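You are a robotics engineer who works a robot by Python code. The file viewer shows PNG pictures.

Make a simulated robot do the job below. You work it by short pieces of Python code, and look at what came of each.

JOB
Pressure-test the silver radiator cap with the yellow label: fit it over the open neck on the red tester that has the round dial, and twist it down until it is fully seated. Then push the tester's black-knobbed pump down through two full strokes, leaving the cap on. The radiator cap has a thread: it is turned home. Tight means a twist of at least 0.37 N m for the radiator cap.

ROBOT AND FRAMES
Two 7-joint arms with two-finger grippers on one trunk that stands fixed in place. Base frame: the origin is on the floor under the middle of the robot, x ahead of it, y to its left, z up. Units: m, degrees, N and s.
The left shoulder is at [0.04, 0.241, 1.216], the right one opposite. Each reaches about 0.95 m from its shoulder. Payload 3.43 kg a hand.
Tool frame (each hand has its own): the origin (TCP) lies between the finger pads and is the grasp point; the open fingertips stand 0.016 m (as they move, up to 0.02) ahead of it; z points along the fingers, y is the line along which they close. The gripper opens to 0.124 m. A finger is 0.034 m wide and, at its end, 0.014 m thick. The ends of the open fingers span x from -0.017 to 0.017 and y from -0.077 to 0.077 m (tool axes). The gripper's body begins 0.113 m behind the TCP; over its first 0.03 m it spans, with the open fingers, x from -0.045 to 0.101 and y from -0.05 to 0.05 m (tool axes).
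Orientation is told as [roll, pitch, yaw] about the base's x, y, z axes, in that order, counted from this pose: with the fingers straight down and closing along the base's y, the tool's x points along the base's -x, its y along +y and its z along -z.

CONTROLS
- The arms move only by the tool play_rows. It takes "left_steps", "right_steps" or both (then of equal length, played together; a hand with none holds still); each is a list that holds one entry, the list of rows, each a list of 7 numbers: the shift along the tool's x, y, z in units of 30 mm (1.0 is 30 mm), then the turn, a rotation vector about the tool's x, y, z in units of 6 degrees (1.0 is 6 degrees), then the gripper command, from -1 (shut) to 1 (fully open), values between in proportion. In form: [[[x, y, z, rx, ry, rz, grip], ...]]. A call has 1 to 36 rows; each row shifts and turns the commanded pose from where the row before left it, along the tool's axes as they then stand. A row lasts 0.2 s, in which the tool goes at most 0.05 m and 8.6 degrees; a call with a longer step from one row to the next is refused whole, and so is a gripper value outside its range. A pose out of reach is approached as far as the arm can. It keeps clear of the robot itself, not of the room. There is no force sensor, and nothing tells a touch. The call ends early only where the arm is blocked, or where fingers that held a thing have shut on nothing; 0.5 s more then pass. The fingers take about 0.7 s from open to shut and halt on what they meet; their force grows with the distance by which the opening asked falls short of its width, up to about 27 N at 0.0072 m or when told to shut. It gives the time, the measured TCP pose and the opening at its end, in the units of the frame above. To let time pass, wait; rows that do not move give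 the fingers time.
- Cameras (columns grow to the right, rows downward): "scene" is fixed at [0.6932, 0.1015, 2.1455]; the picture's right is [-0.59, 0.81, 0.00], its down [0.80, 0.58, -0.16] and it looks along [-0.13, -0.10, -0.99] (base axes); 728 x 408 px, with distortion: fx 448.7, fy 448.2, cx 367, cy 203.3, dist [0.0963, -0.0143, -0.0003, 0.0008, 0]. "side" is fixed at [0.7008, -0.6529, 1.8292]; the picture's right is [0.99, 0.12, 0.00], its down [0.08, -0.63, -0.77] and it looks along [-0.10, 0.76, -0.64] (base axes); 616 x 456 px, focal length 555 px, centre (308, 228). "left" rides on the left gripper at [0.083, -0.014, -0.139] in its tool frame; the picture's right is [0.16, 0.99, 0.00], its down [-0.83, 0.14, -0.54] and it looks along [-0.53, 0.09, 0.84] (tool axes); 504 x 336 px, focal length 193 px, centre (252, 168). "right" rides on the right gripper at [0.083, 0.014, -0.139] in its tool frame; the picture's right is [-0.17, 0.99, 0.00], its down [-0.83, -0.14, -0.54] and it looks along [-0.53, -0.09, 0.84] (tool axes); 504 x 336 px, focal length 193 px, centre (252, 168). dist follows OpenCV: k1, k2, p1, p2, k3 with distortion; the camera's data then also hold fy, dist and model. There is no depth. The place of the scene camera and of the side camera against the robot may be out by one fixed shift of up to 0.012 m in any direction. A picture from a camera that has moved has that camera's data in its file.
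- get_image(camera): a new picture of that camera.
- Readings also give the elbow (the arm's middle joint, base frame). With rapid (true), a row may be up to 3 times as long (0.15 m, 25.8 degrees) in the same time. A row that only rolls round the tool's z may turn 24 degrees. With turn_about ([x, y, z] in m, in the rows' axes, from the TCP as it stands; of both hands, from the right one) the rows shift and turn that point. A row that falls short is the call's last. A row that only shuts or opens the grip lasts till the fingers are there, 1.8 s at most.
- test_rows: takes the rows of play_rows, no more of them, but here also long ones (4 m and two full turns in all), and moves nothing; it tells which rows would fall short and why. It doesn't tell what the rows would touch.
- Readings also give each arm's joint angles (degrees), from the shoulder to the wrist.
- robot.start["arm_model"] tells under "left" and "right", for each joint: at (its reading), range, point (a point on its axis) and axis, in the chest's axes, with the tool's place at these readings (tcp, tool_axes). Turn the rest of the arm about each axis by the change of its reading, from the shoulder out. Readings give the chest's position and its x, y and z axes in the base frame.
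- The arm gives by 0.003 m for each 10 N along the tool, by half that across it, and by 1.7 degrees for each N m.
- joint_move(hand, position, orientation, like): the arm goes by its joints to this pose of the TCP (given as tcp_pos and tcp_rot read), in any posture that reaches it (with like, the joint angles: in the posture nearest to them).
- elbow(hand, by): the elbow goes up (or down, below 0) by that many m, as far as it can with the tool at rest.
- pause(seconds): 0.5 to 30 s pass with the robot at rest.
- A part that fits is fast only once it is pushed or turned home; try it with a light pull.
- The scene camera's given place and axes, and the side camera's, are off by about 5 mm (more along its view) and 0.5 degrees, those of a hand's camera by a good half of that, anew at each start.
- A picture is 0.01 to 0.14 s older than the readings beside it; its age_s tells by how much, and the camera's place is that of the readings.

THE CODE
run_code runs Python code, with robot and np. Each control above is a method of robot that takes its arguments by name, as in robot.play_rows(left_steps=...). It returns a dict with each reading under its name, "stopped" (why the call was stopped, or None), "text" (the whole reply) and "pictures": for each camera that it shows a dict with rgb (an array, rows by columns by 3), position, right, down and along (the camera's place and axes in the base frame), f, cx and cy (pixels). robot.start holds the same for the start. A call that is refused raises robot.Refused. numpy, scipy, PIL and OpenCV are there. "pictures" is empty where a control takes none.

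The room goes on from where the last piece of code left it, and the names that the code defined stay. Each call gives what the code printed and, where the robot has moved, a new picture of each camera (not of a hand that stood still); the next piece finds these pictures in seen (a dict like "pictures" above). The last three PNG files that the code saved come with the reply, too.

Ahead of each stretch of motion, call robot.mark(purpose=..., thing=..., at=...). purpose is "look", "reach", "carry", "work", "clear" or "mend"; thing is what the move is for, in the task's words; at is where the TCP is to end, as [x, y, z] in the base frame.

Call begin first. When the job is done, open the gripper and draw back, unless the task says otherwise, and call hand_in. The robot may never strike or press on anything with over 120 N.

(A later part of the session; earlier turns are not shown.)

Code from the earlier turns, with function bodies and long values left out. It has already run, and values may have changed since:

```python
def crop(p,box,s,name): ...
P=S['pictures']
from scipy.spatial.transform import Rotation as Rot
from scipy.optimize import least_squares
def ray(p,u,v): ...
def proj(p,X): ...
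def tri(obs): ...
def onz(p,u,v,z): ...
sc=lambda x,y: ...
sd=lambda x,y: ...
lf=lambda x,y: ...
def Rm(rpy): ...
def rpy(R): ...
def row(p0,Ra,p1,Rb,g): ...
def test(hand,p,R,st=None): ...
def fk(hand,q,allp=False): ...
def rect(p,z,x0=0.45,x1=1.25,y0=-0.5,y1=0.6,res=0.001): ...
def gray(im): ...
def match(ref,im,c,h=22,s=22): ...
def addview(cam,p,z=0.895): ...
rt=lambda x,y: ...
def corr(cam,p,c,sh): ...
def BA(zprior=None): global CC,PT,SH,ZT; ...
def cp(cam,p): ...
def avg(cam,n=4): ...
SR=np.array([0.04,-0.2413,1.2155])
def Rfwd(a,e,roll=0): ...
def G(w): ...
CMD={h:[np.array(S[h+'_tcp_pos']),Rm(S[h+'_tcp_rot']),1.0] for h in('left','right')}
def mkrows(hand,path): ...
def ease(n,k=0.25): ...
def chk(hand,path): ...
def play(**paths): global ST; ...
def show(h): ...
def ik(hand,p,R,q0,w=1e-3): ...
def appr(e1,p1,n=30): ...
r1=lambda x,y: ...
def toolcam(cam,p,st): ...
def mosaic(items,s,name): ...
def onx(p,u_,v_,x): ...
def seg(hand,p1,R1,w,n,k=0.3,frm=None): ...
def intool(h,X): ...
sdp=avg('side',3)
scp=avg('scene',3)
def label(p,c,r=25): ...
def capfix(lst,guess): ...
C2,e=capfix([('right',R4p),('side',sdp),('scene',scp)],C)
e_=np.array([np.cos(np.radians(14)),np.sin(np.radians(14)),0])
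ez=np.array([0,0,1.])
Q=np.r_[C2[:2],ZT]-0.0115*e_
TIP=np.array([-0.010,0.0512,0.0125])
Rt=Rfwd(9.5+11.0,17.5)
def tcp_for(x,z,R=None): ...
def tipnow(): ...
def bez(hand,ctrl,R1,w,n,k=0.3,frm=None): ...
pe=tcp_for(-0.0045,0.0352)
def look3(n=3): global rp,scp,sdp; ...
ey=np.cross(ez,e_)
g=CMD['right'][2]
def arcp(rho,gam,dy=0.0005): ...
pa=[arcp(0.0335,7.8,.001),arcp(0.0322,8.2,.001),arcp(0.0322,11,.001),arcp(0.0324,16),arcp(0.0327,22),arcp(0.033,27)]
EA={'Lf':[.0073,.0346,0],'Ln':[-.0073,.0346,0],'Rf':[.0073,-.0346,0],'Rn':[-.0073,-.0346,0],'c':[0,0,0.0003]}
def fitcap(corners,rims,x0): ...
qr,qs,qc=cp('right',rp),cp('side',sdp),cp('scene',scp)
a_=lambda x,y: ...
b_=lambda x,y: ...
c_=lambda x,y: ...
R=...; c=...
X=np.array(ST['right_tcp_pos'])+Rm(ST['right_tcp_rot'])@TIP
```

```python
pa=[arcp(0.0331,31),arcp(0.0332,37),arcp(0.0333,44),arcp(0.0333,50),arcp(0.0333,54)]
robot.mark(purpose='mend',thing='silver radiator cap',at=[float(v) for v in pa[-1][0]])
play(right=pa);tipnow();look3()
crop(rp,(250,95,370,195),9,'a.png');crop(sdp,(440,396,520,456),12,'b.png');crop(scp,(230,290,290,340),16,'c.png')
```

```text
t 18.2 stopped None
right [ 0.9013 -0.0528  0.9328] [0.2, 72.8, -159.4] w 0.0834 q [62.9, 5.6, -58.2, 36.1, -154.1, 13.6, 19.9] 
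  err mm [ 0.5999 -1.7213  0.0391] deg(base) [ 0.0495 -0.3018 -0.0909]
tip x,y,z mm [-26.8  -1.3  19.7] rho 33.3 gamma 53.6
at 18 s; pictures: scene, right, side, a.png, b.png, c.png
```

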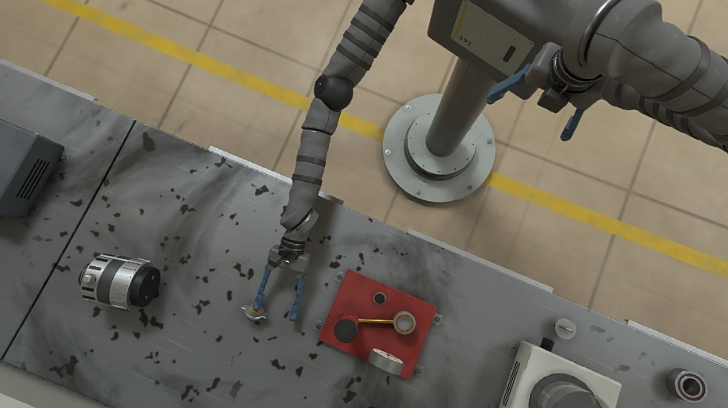

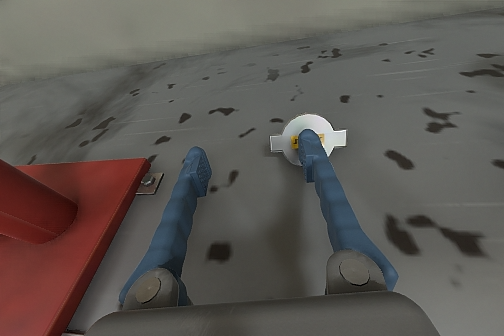

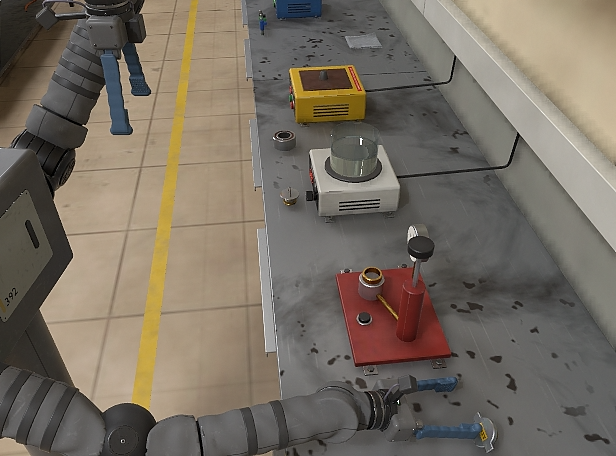

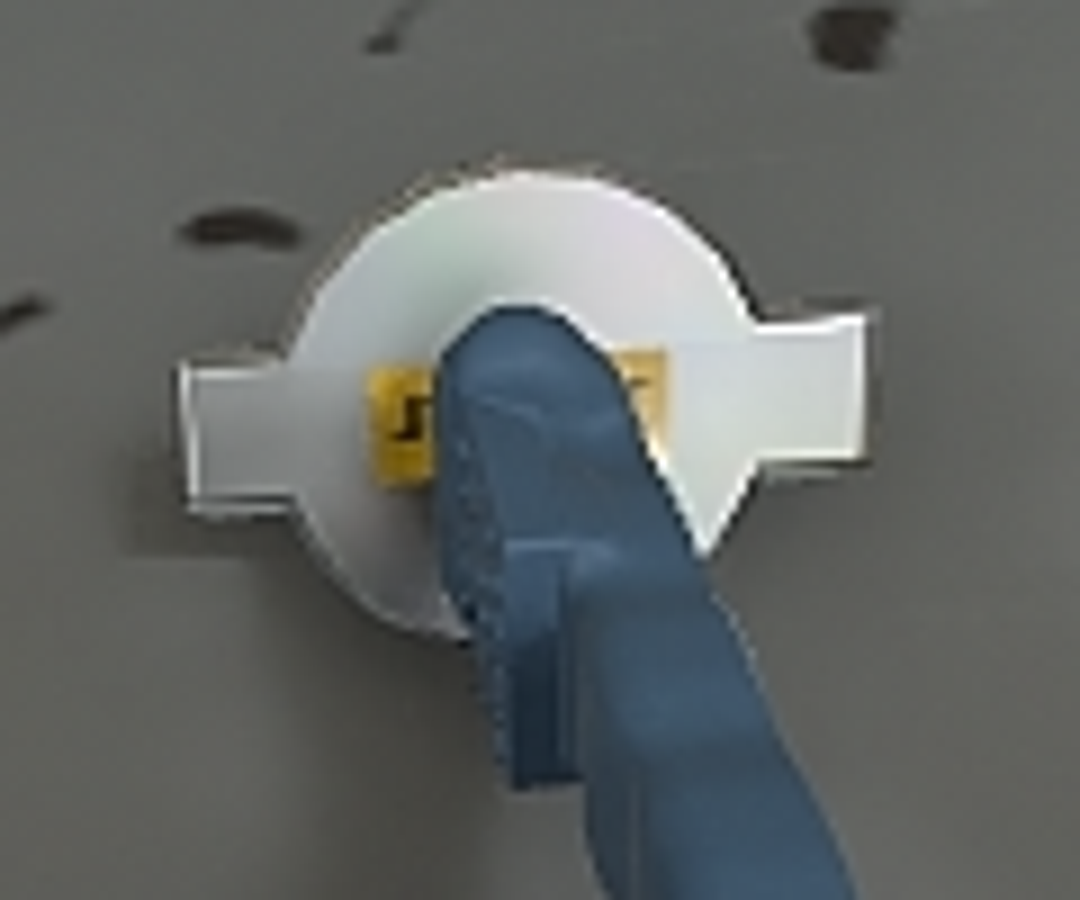

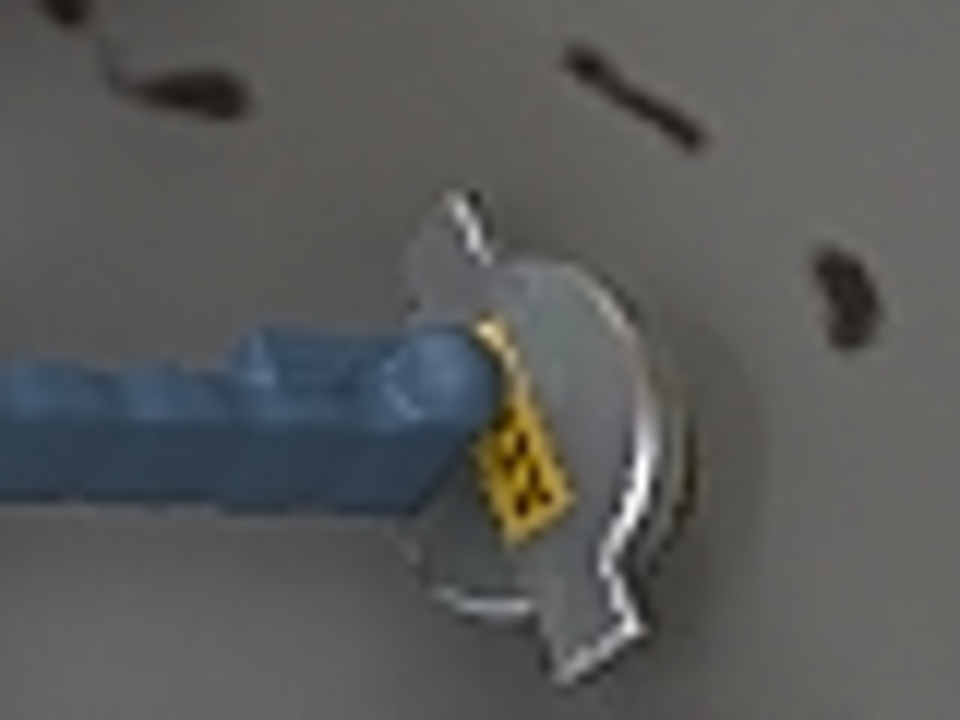

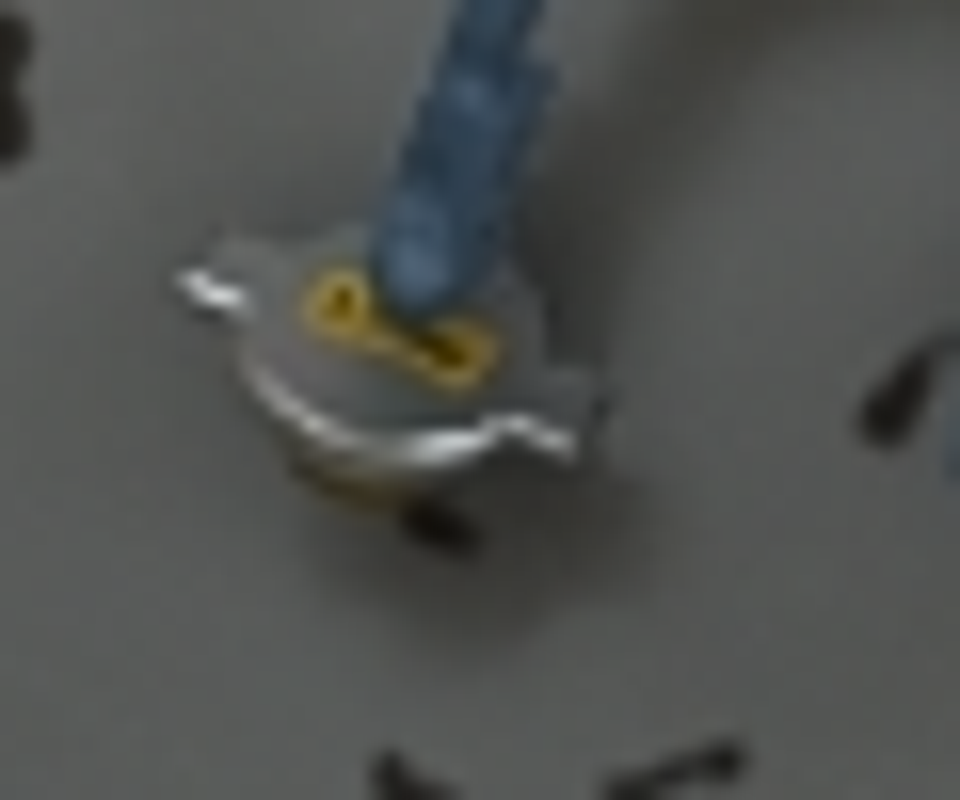

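```python
qr,qs,qc=cp('right',rp),cp('side',sdp),cp('scene',scp)
c,R=fitcap([(qr,'Lf',*a_(190,370)),(qr,'Ln',*a_(198,500)),(qr,'Rf',*a_(864,318)),(qr,'Rn',*a_(863,455)),(qs,'Lf',*b_(455,197)),(qs,'Rf',*b_(632,622)),(qs,'Rn',*b_(557,670)),(qc,'Lf',*c_(570,443)),(qc,'Ln',*c_(595,385)),(qc,'Rf',*c_(188,275))],
 [(qr,*a_(530,172)),(qr,*a_(700,240)),(qr,*a_(350,253)),(qr,*a_(380,612)),(qr,*a_(715,545)),(qs,*b_(640,430)),(qs,*b_(590,295)),(qs,*b_(480,598)),(qc,*c_(370,443))],np.r_[c,Rot.from_matrix(R).as_rotvec()])
X=np.array(ST['right_tcp_pos'])+Rm(ST['right_tcp_rot'])@TIP
print('tip in cap',R.T@(X-c),'foot edge',c+R@[-.0115,0,-.0265]-Q,'skirt z',(c+R@[-.0232,0,-.0124])[2])
print(np.linalg.norm(c-SR),[ (k,round(np.linalg.norm(c+R@v-SR),4)) for k,v in EA.items()])
capc,capR=c,R
```

```text
c [ 0.9431 -0.0935  0.9278] tilt 54.9 toward -166.0 ears [-0.2417  0.9703  0.0034] rms 0.54
tip in cap [-0.0159 -0.0003  0.0084] foot edge [0.0044 0.0001 0.0032] skirt z 0.9016386014917855
0.9592400363141771 [('Lf', np.float64(0.9594)), ('Ln', np.float64(0.9549)), ('Rf', np.float64(0.9648)), ('Rn', np.float64(0.9604)), ('c', np.float64(0.959))]
at 18 s; pictures: none, as the robot has not moved
```

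```python
Rg=Rfwd(12.8,19.0)
tgt=capc+capR@[-0.003,0,0]
pg=tgt-0.021*Rg[:,2]
p=CMD['right'][0]
pa=bez('right',[p-0.016*e_+[0,0,.003],pg-0.035*Rg[:,2]+0.003*Rg[:,1],pg-0.012*Rg[:,2],pg],Rg,None,10)
for a,B,g in pa: print([ (capR.T@(a+B@[-.01,sg*.0505,.0125]-capc)*1e3).round(1) for sg in(1,-1)])
pb=seg('right',tgt-0.011*Rg[:,2],Rg,None,3,frm=pa[-1])
pc=seg('right',pb[-1][0]+[-0.045,-0.006,0.003],Rfwd(21,21),None,7,frm=pb[-1])
chk('right',pa+pb+pc)
print(np.linalg.norm(pb[-1][0]-0.245*Rg[:,2]-SR))
```

```text
[array([-16.8,   2. ,  10.1]), array([-23.5, 102.4,  19. ])]
[array([-18.6,  -0.5,  14.4]), array([-24.8, 100. ,  22.5])]
[array([-20.6,  -8.9,  20.4]), array([-25.8,  91.7,  27.2])]
[array([-21.4, -22. ,  24.6]), array([-25.5,  78.7,  29.9])]
[array([-21. , -34.5,  25.2]), array([-24. ,  66.4,  28.8])]
[array([-19.7, -43.7,  22.1]), array([-21.5,  57.3,  24.2])]
[array([-17.9, -48.6,  16.4]), array([-18.6,  52.4,  16.8])]
[array([-16.4, -50. ,  10.6]), array([-16.2,  51. ,   9.8])]
[array([-15.6, -50.2,   7.3]), array([-14.9,  50.7,   5.7])]
[array([-15.4, -50.3,   6.3]), array([-14.5,  50.7,   4.4])]
max step 0.0133427235809474 1.7207715057637292
every row is in reach
0.7030330042097841
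at 18 s; pictures: scene, side
```

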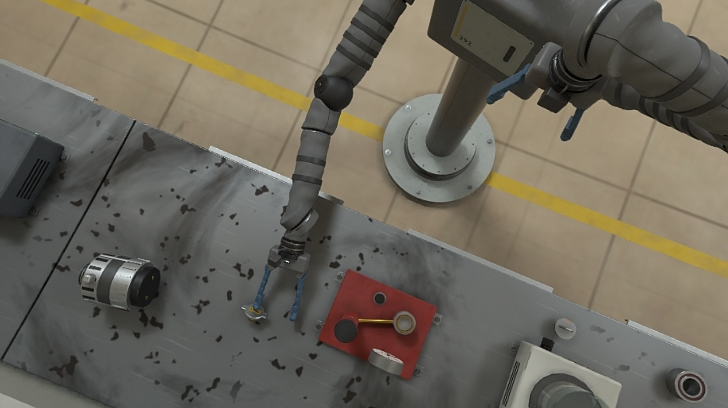

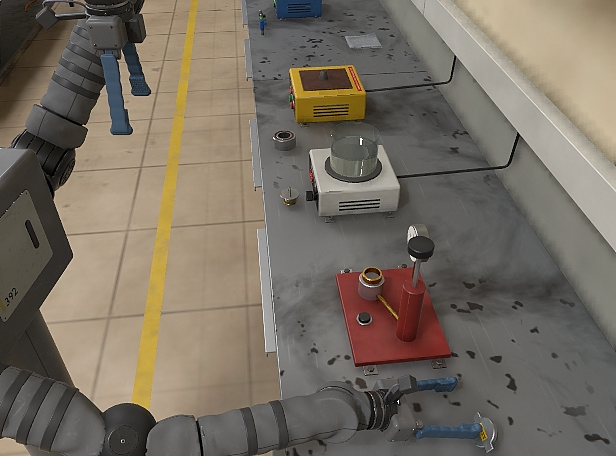

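```python
robot.mark(purpose='reach',thing='silver radiator cap',at=[float(v) for v in pb[-1][0]])
play(right=pa);look3()
crop(rp,(185,100,325,200),8,'a.png');crop(sdp,(440,396,520,456),12,'b.png');crop(scp,(230,290,290,340),16,'c.png')
print(capfix([('right',rp),('side',sdp),('scene',scp)],capc))
```

```text
t 20.6 stopped None
right [ 0.9232 -0.099   0.9332] [0.2, 71.2, -167.0] w 0.0834 q [62.8, 1.3, -41.6, 27.8, -163.0, 16.0, 12.7] 
  err mm [ 1.1849 -0.669   1.0673] deg(base) [-0.0185 -0.2094  0.0108]
right label dir 101.9
side label dir 100.0
scene label dir 104.8
(array([ 0.9424, -0.0929,  0.9279]), [0.001, 0.001, 0.0002])
at 21 s; pictures: scene, right, side, a.png, b.png, c.png
```

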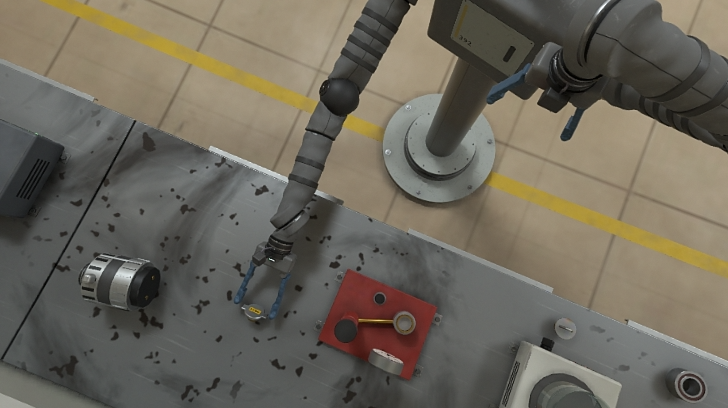

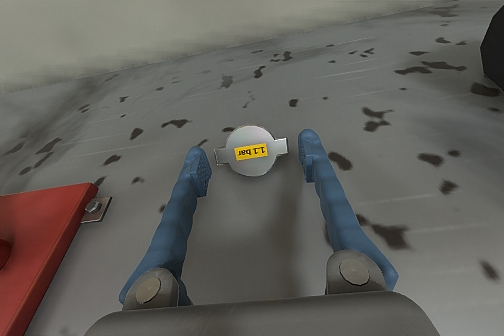

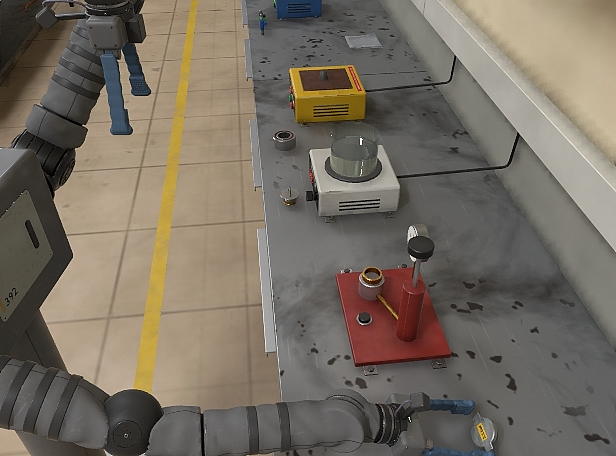

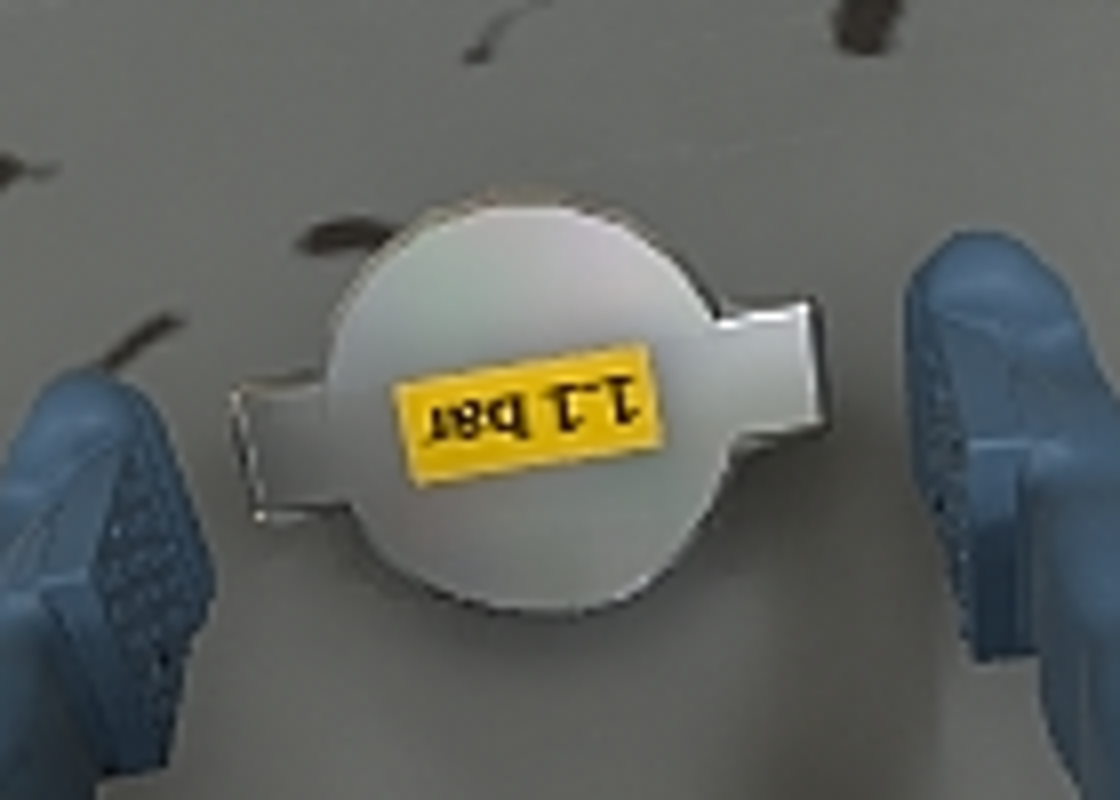

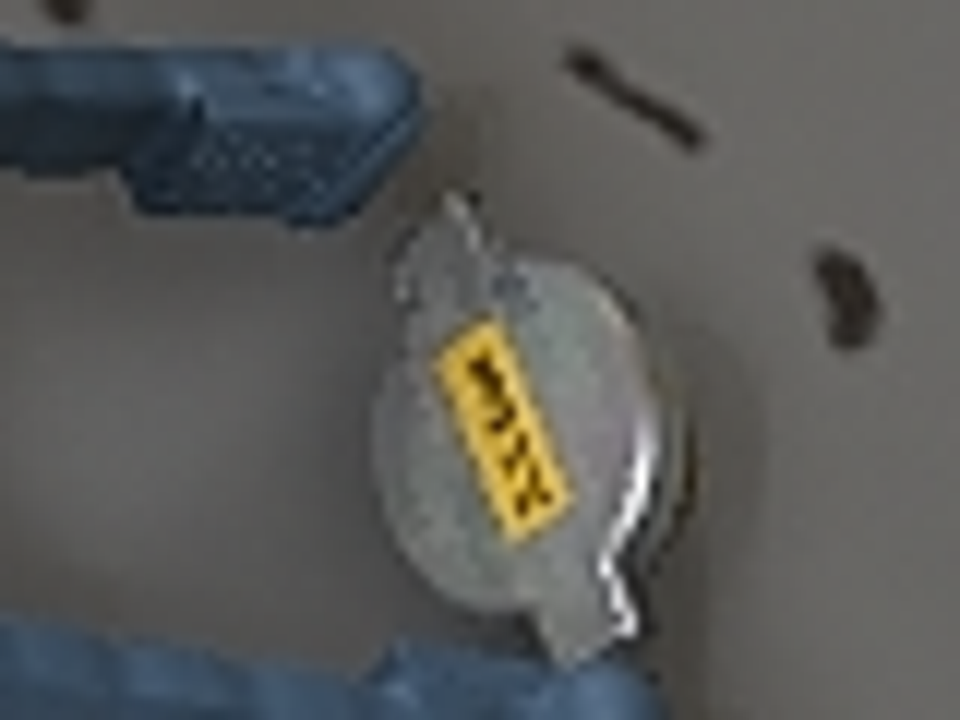

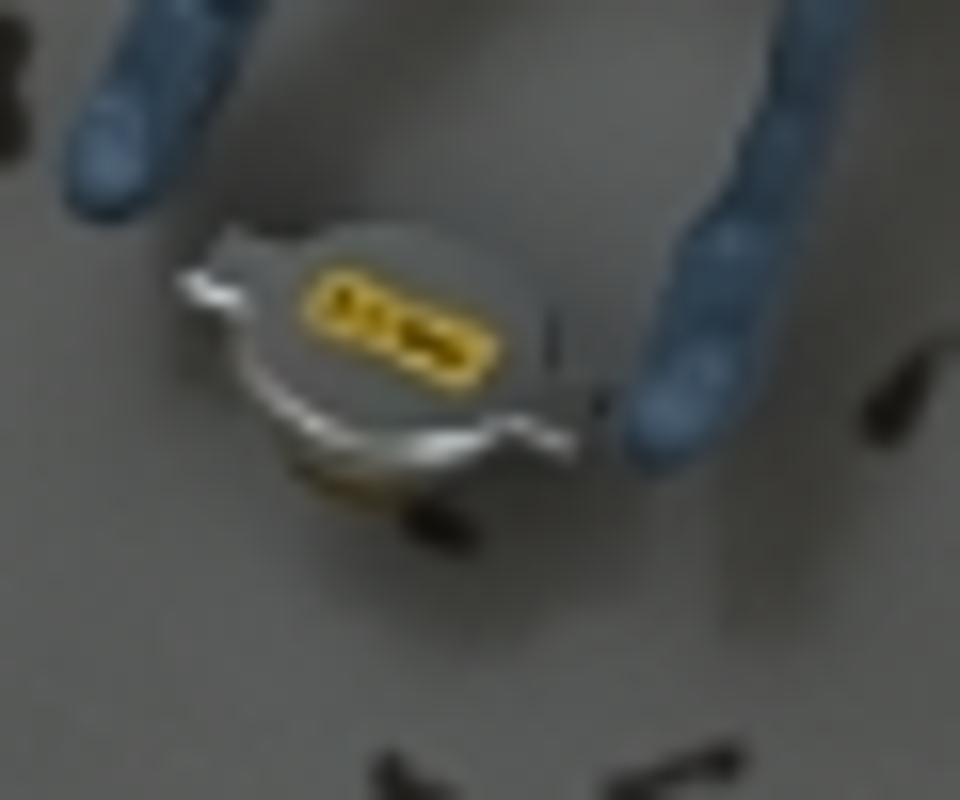

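```python
capc=np.array([0.9426,-0.0931,0.9278]);print(intool('right',capc))
pb=seg('right',CMD['right'][0]+Rg@[0.001,-0.0010,0.0095],Rg,0.077,3)
play(right=pb);look3()
print(intool('right',capc),[intool('right',capc+capR@v) for v in EA.values()])
crop(rp,(185,100,325,200),8,'a.png');crop(sdp,(440,396,520,456),12,'b.png')
```

```text
[ 0.0014 -0.0015  0.0209]
t 22.3 stopped None
right [ 0.93   -0.0971  0.9319] [0.4, 71.1, -166.6] w 0.0773 q [69.6, -3.4, -51.9, 11.1, -129.5, 6.6, -5.9] 
  err mm [-0.8703 -1.8064  1.9147] deg(base) [-0.1039 -0.1268  0.2217]
[ 0.0004 -0.0011  0.0138] [array([ 0.0074, -0.0357,  0.0152]), array([-0.0066, -0.0356,  0.0111]), array([0.0074, 0.0335, 0.0164]), array([-0.0066,  0.0336,  0.0124]), array([ 0.0005, -0.0011,  0.0135])]
at 22 s; pictures: scene, right, side, a.png, b.png
```

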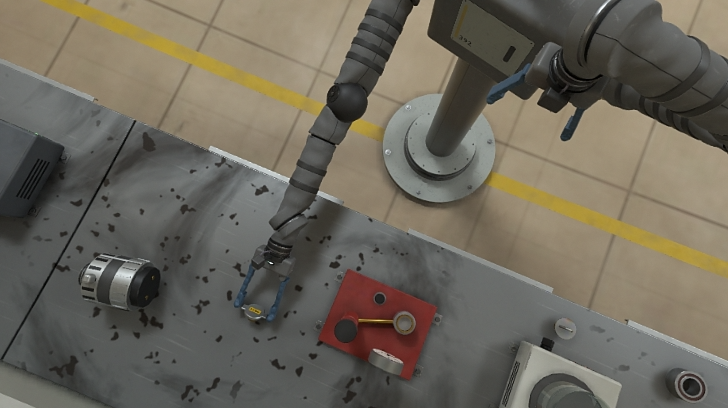

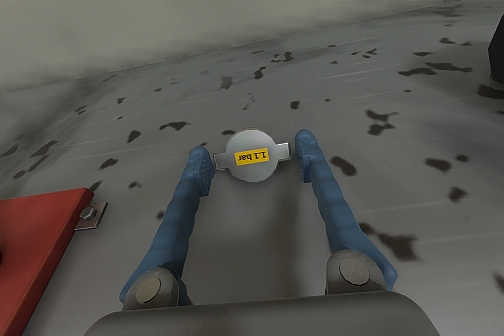

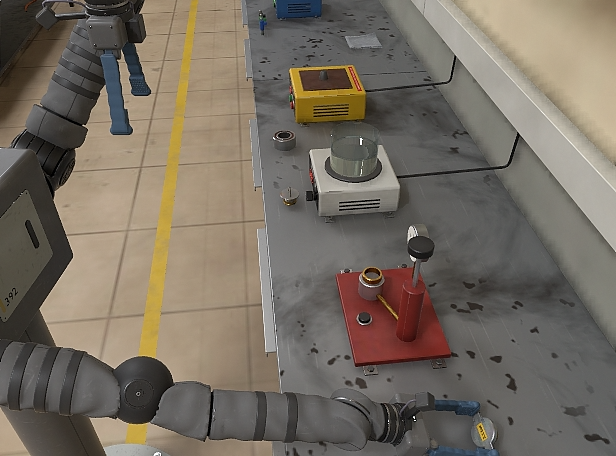

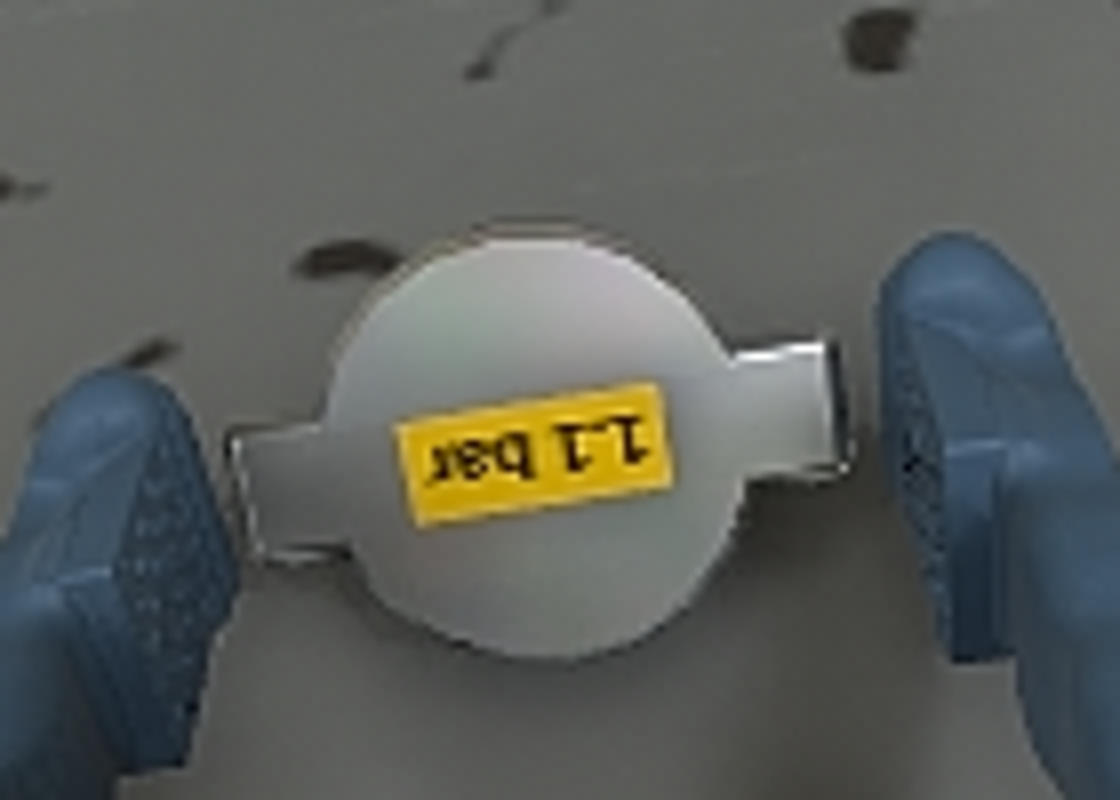

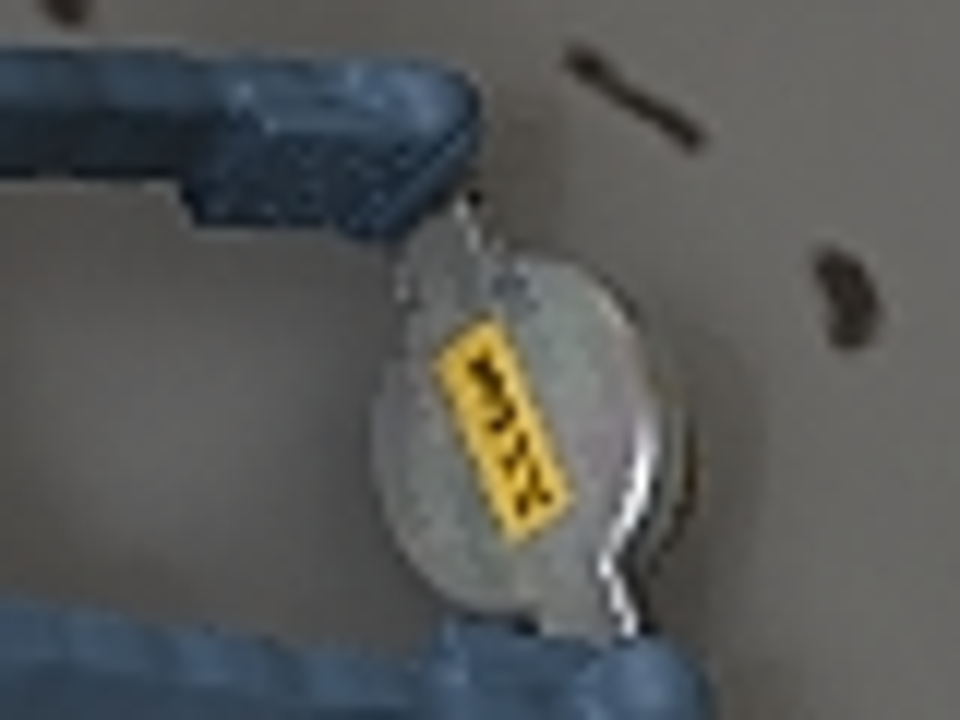

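```python
p,R,g=CMD['right']
pa=[(p,R,G(0.0705)),(p,R,G(0.0642))]
pb=seg('right',p+[-0.052,-0.006,0.004],Rfwd(22,20.5),None,8,frm=pa[-1])
chk('right',pa+pb)
robot.mark(purpose='carry',thing='silver radiator cap',at=[float(v) for v in pb[-1][0]])
play(right=pa+pb);look3()
crop(rp,(185,100,325,200),8,'a.png');crop(sdp,(410,390,510,456),12,'b.png');crop(scp,(230,275,300,335),14,'c.png')
```

```text
max step 0.009264285704757713 1.6449213780917566
every row is in reach
t 25.2 stopped None
right [ 0.8801 -0.103   0.9336] [-0.5, 69.6, -158.5] w 0.0721 q [59.1, 15.4, -55.2, 50.6, -146.6, 22.6, 7.7] 
  err mm [ 1.2297 -1.7064 -0.3853] deg(base) [ 0.1993 -0.0281 -0.0315]
at 25 s; pictures: scene, right, side, a.png, b.png, c.png
```

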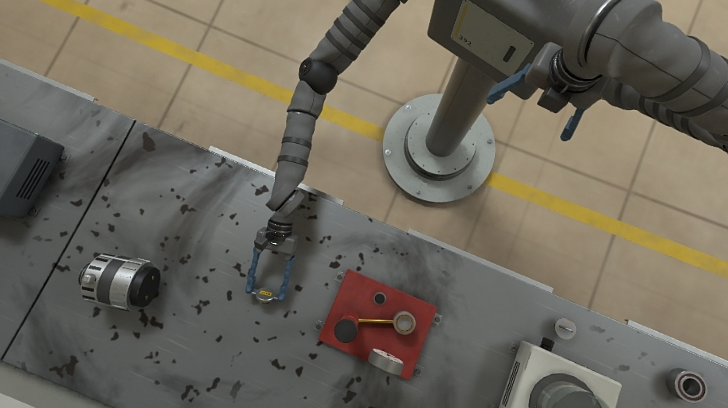

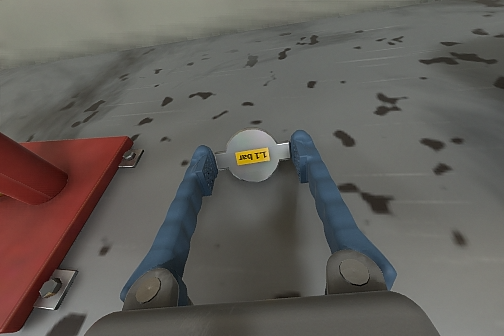

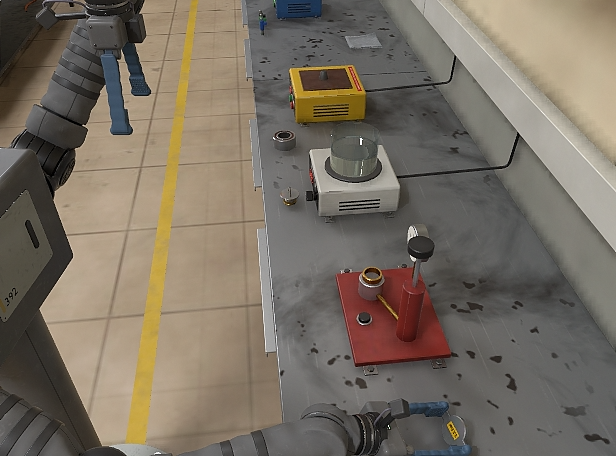

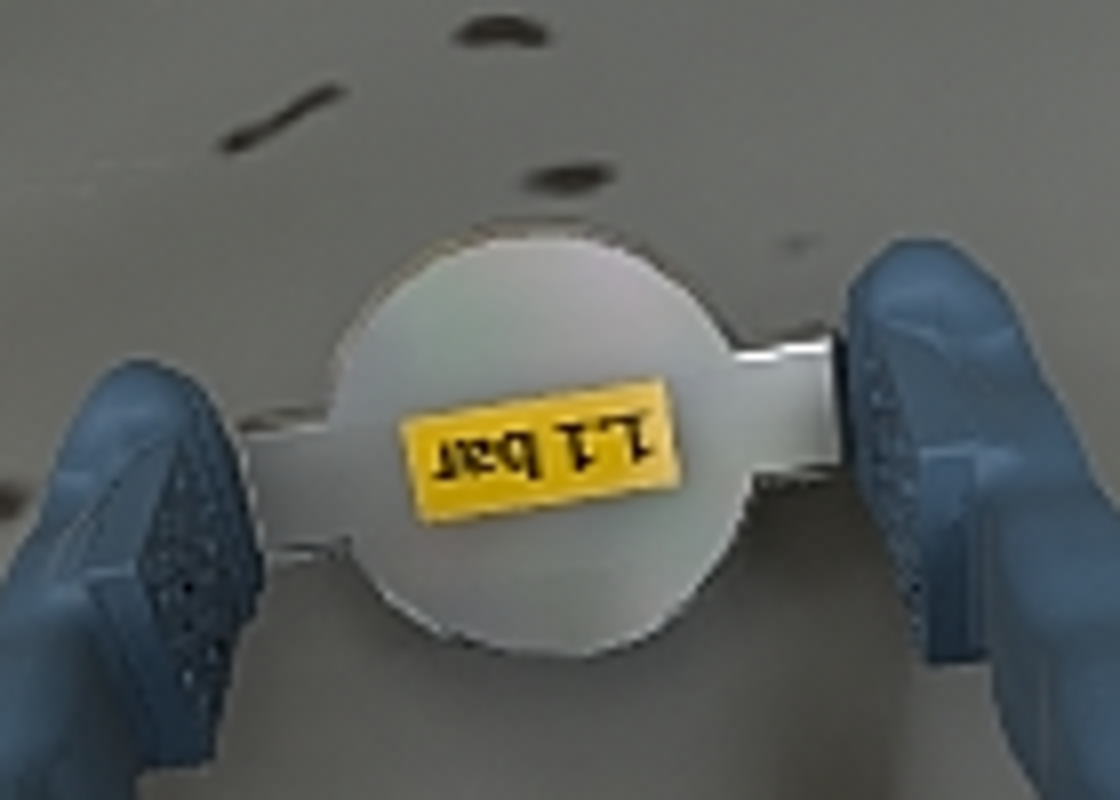

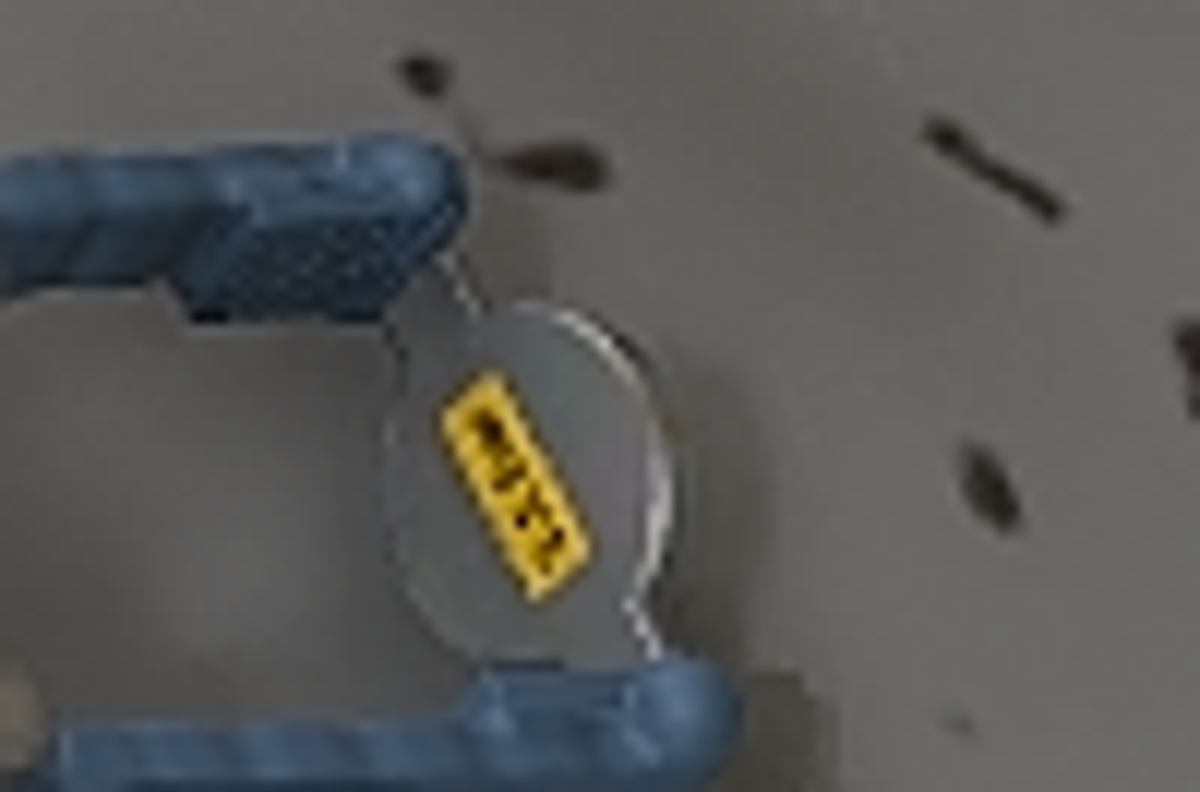

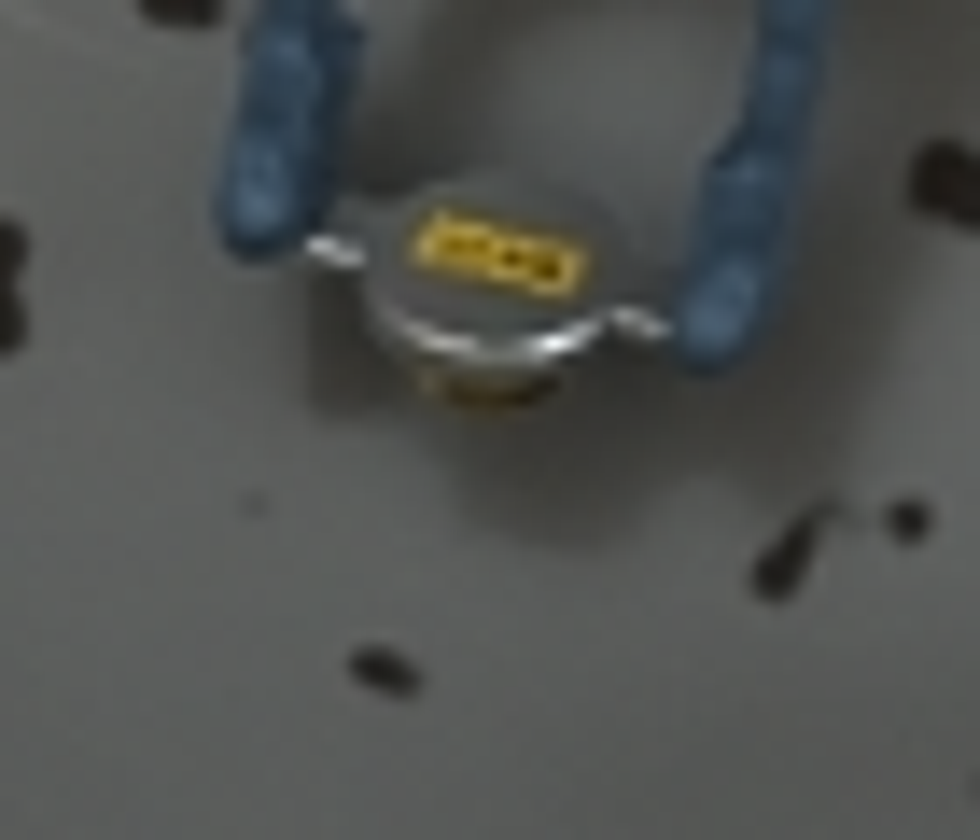

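```python
capT=np.array([0.0005,-0.0003,0.0138])
Rs=Rfwd(10,73.5)
D=np.array([0.655,-0.05,0.9267])
pe=D+[0,0,0.009]-Rs@capT
p=CMD['right'][0]
pa=bez('right',[p+[-0.04,0.005,0.03],pe+[0.03,-0.005,0.03],pe],Rs,None,14)
chk('right',pa)
robot.mark(purpose='carry',thing='silver radiator cap',at=[float(v) for v in pe-[0,0,.009]])
play(right=pa);look3()
def crops(X,hand='right',hp=None,r=(70,45,32),s=(8,11,14)):
    out=[]
    for (cam,pp),rr,ss,nm in zip(((hand,hp or rp),('side',sdp),('scene',scp)),r,s,'abc'):
        c=proj(cp(cam,pp),X)[0].round().astype(int);b=(c[0]-rr,c[1]-int(rr*.8),c[0]+rr,c[1]+int(rr*.8));crop(pp,b,ss,nm+'.png');print(nm,cam,b[0],b[1],ss)
        out.append(lambda x,y,b=b,ss=ss:(b[0]+x/ss,b[1]+y/ss))
    return out
a_,b_,c_=crops(D+[0,0,.009])
```

```text
max step 0.03038056657028751 5.529882019973616
every row is in reach
t 28.2 stopped None
right [ 0.6522 -0.0537  0.9483] [-0.1, 16.8, -169.9] w 0.0721 q [82.5, 20.3, -83.8, 81.2, -140.4, 98.3, 21.0] 
  err mm [ 1.4799 -2.6407 -0.4897] deg(base) [ 0.1467 -0.2787  0.1287]
a right 180 102 8
b side 278 355 11
c scene 302 207 14
at 28 s; pictures: scene, right, side, a.png, b.png, c.png
```

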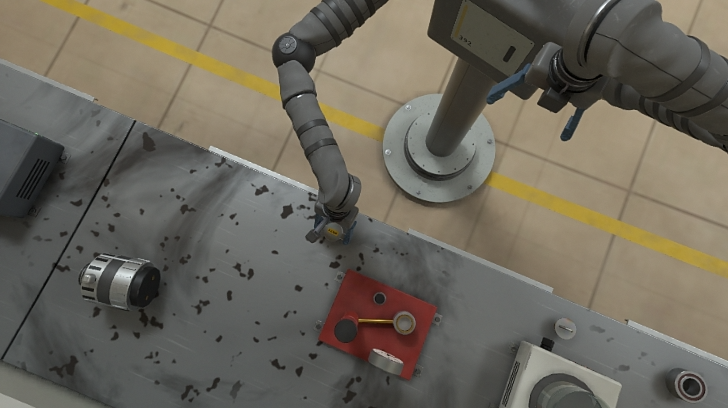

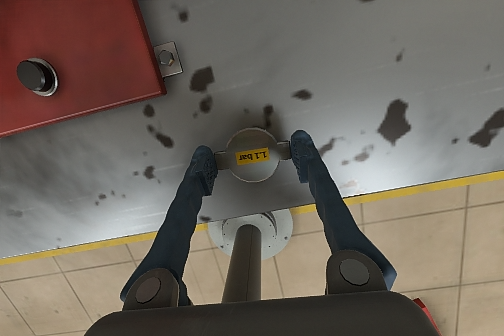

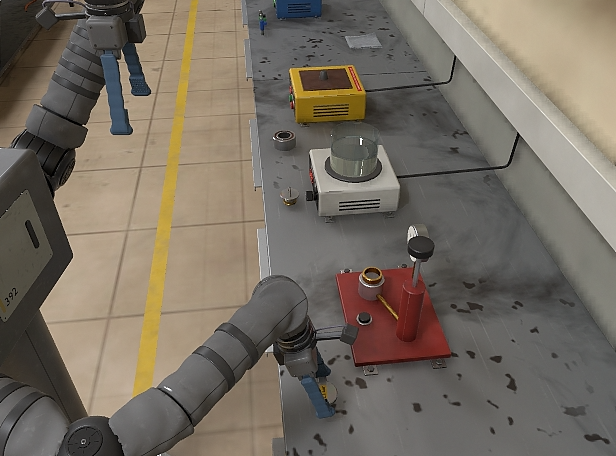

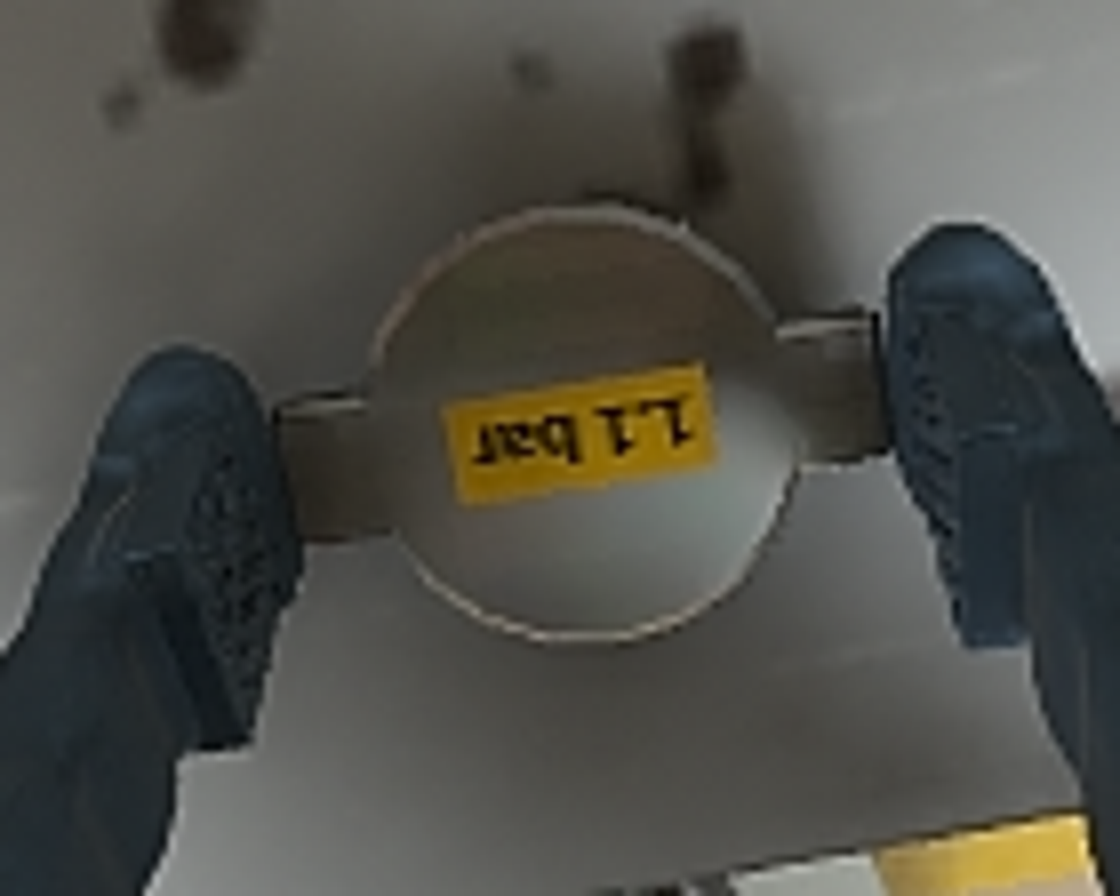

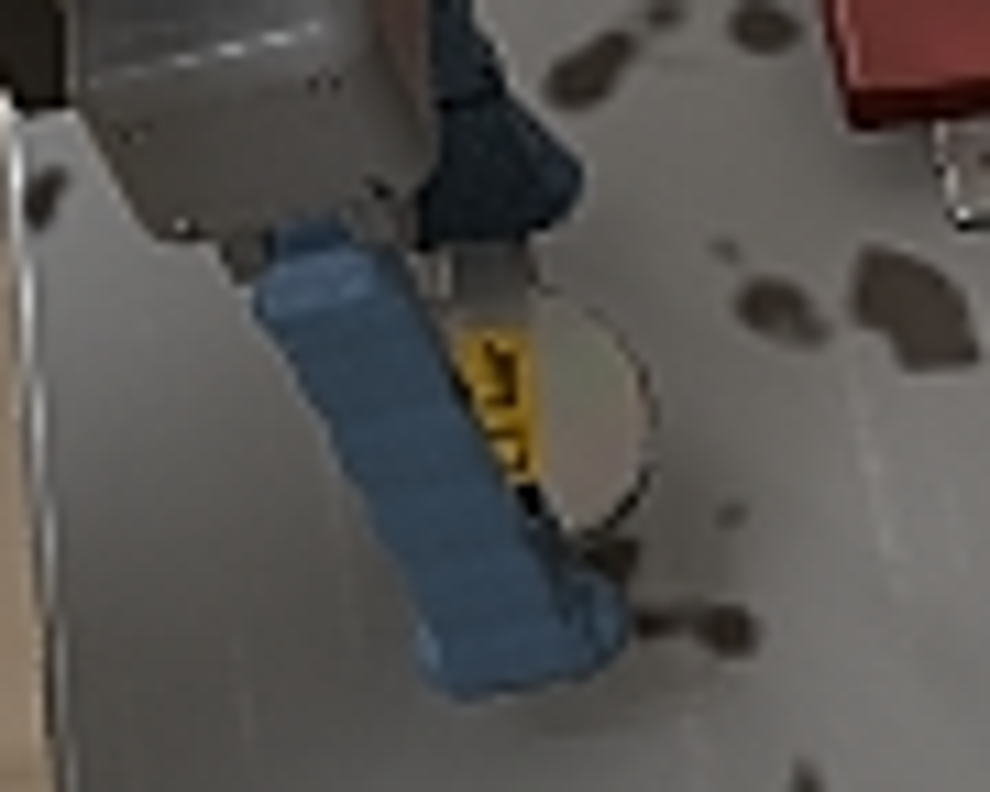

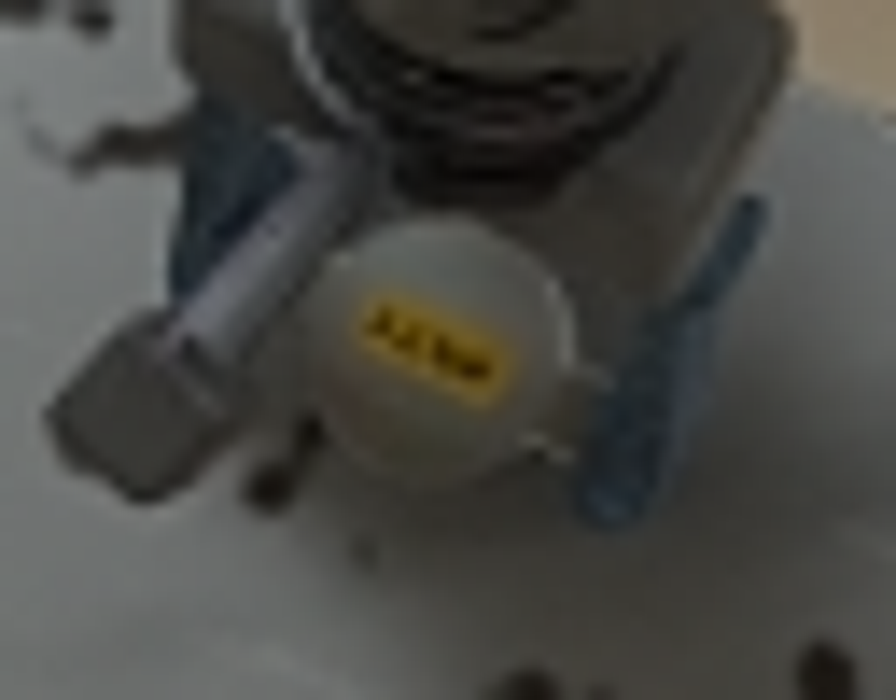

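```python
qr,qs,qc=cp('right',rp),cp('side',sdp),cp('scene',scp)
c,R=fitcap([(qr,'c',*a_(580,435)),(qc,'c',*c_(433,352)),(qr,'Lf',*a_(285,416)),(qr,'Rf',*a_(868,332)),(qr,'Ln',*a_(308,540))],
 [(qr,*a_(580,220)),(qr,*a_(600,634)),(qr,*a_(430,285)),(qr,*a_(450,590)),(qr,*a_(760,545)),(qs,*b_(652,420)),(qs,*b_(610,330)),(qs,*b_(622,505)),(qc,*c_(420,490)),(qc,*c_(440,217)),(qc,*c_(565,330))],np.r_[D,0,0,.17])
N=PT['neck'];KN=PT['knob']
def Rdown(camdir): return Rfwd(camdir,90)
for cd in (280,262,180,70):
    for X in (D+[0,0,.005],N+[0,0,.02]):
        print(cd,[ (lambda r:(r[0].round(0),round(r[1],1)))(ik('left',X,Rdown(cd),np.array(s,float))) for s in ([75,0,-60,25,60,-90,cd-225],)])
# dial geometry
qs0,qc0,ql0=cp('side',P['side']),cp('scene',P['scene']),cp('left',P['left'])
print('dial centre',tri([(qc0,220+838/5,250+528/5),(ql0,170+507/8,160+605/8)]))
for z in (1.075,1.11): print([onz(qc0,220+x/5,250+y/5,z)-N for x,y in [(762,497),(917,562),(845,517),(830,540),(742,548),(903,620)]])
print(np.linalg.norm((KN-N)[:2]),np.degrees(np.arctan2(*(KN-N)[[1,0]])))
print('dial top',[onz(qs0,320+490/5,210+70/5,z) for z in(1.09,1.1,1.11)])
```

```text
c [ 0.6565 -0.0522  0.9342] tilt 2.9 toward 43.0 ears [-0.1789  0.9835 -0.0273] rms 0.57
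280 [(array([  86.,  -23.,  -88.,    5.,  121., -109.,  163.]), np.float64(13.2))]
280 [(array([  91.,    0.,  -41.,    2.,   79., -114.,  139.]), np.float64(3.1))]
262 [(array([  75.,  -11.,  -55.,   38.,   93., -124.,  166.]), np.float64(0.0))]
262 [(array([  91.,    0.,  -41.,    2.,   79., -114.,  121.]), np.float64(3.1))]
180 [(array([  75.,  -11.,  -55.,   38.,   93., -124.,   84.]), np.float64(0.0))]
180 [(array([  83.,    8.,  -42.,   25.,   89., -127.,   55.]), np.float64(0.0))]
70 [(array([  75.,  -11.,  -55.,   38.,   93., -124.,  -26.]), np.float64(0.0))]
70 [(array([  83.,    8.,  -42.,   26.,   89., -127.,  -55.]), np.float64(0.0))]
dial centre (array([0.8123, 0.2353, 1.0709]), [0.0006, 0.0006])
[array([ 0.0866, -0.039 ,  0.1014]), array([0.0673, 0.0335, 0.1014]), array([ 0.0711, -0.0037,  0.1014]), array([ 0.0832, -0.0034,  0.1014]), array([ 0.1096, -0.0334,  0.1014]), array([0.091 , 0.0426, 0.1014])]
[array([ 0.0825, -0.0424,  0.1364]), array([0.0638, 0.0278, 0.1364]), array([ 0.0675, -0.0082,  0.1364]), array([ 0.0791, -0.0079,  0.1364]), array([ 0.1047, -0.0369,  0.1364]), array([0.0867, 0.0366, 0.1364])]
0.1389187613568093 -55.21183087625496
dial top [array([0.8224, 0.2783, 1.09  ]), array([0.8208, 0.2657, 1.1   ]), array([0.8192, 0.253 , 1.11  ])]
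at 28 s; pictures: none, as the robot has not moved
```

```python
Rs2=Rfwd(-16,72.5)
pe=D+[0,0,0.0012]-Rs2@capT
pa=seg('right',pe,Rs2,None,5)
robot.mark(purpose='carry',thing='silver radiator cap',at=[float(v) for v in pe])
play(right=pa)
print('cap top z',(np.array(ST['right_tcp_pos'])+Rm(ST['right_tcp_rot'])@capT))
pb=[(pe,Rs2,G(0.092))]
pw=np.array([0.60,-0.33,1.08])
pc=bez('right',[pe+[0,0,0.07],pe+[-0.02,-0.06,0.11],pw],Rfwd(10,58),None,12,frm=pb[-1])
chk('right',pb+pc)
robot.mark(purpose='clear',thing='silver radiator cap',at=[float(v) for v in pw])
play(right=pb+pc);look3()
a_,b_,c_=crops(D)
print(capfix([('side',sdp),('scene',scp)],D))
```

```text
t 29.6 stopped None
right [ 0.6516 -0.0486  0.9407] [0.0, 17.6, 164.2] w 0.0721 q [84.1, 15.7, -87.7, 78.2, -145.5, 104.1, 46.2] 
  err mm [ 1.1301  0.4131 -0.2109] deg(base) [-0.0274 -0.0962  0.2   ]
cap top z [ 0.6562 -0.0496  0.9277]
max step 0.05694548916342737 3.518173330246909
every row is in reach
Traceback (most recent call last):
  File "code31", line 13, in <module>
    play(right=pb+pc);look3()
    ~~~~^^^^^^^^^^^^^
  File "code7", line 20, in play
    ST=robot.play_rows(**{h+'_steps':[mkrows(h,p)] for h,p in paths.items()})
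Refused: row 10 steps farther than a row can; nothing moved
at 30 s; pictures: scene, right, side
```

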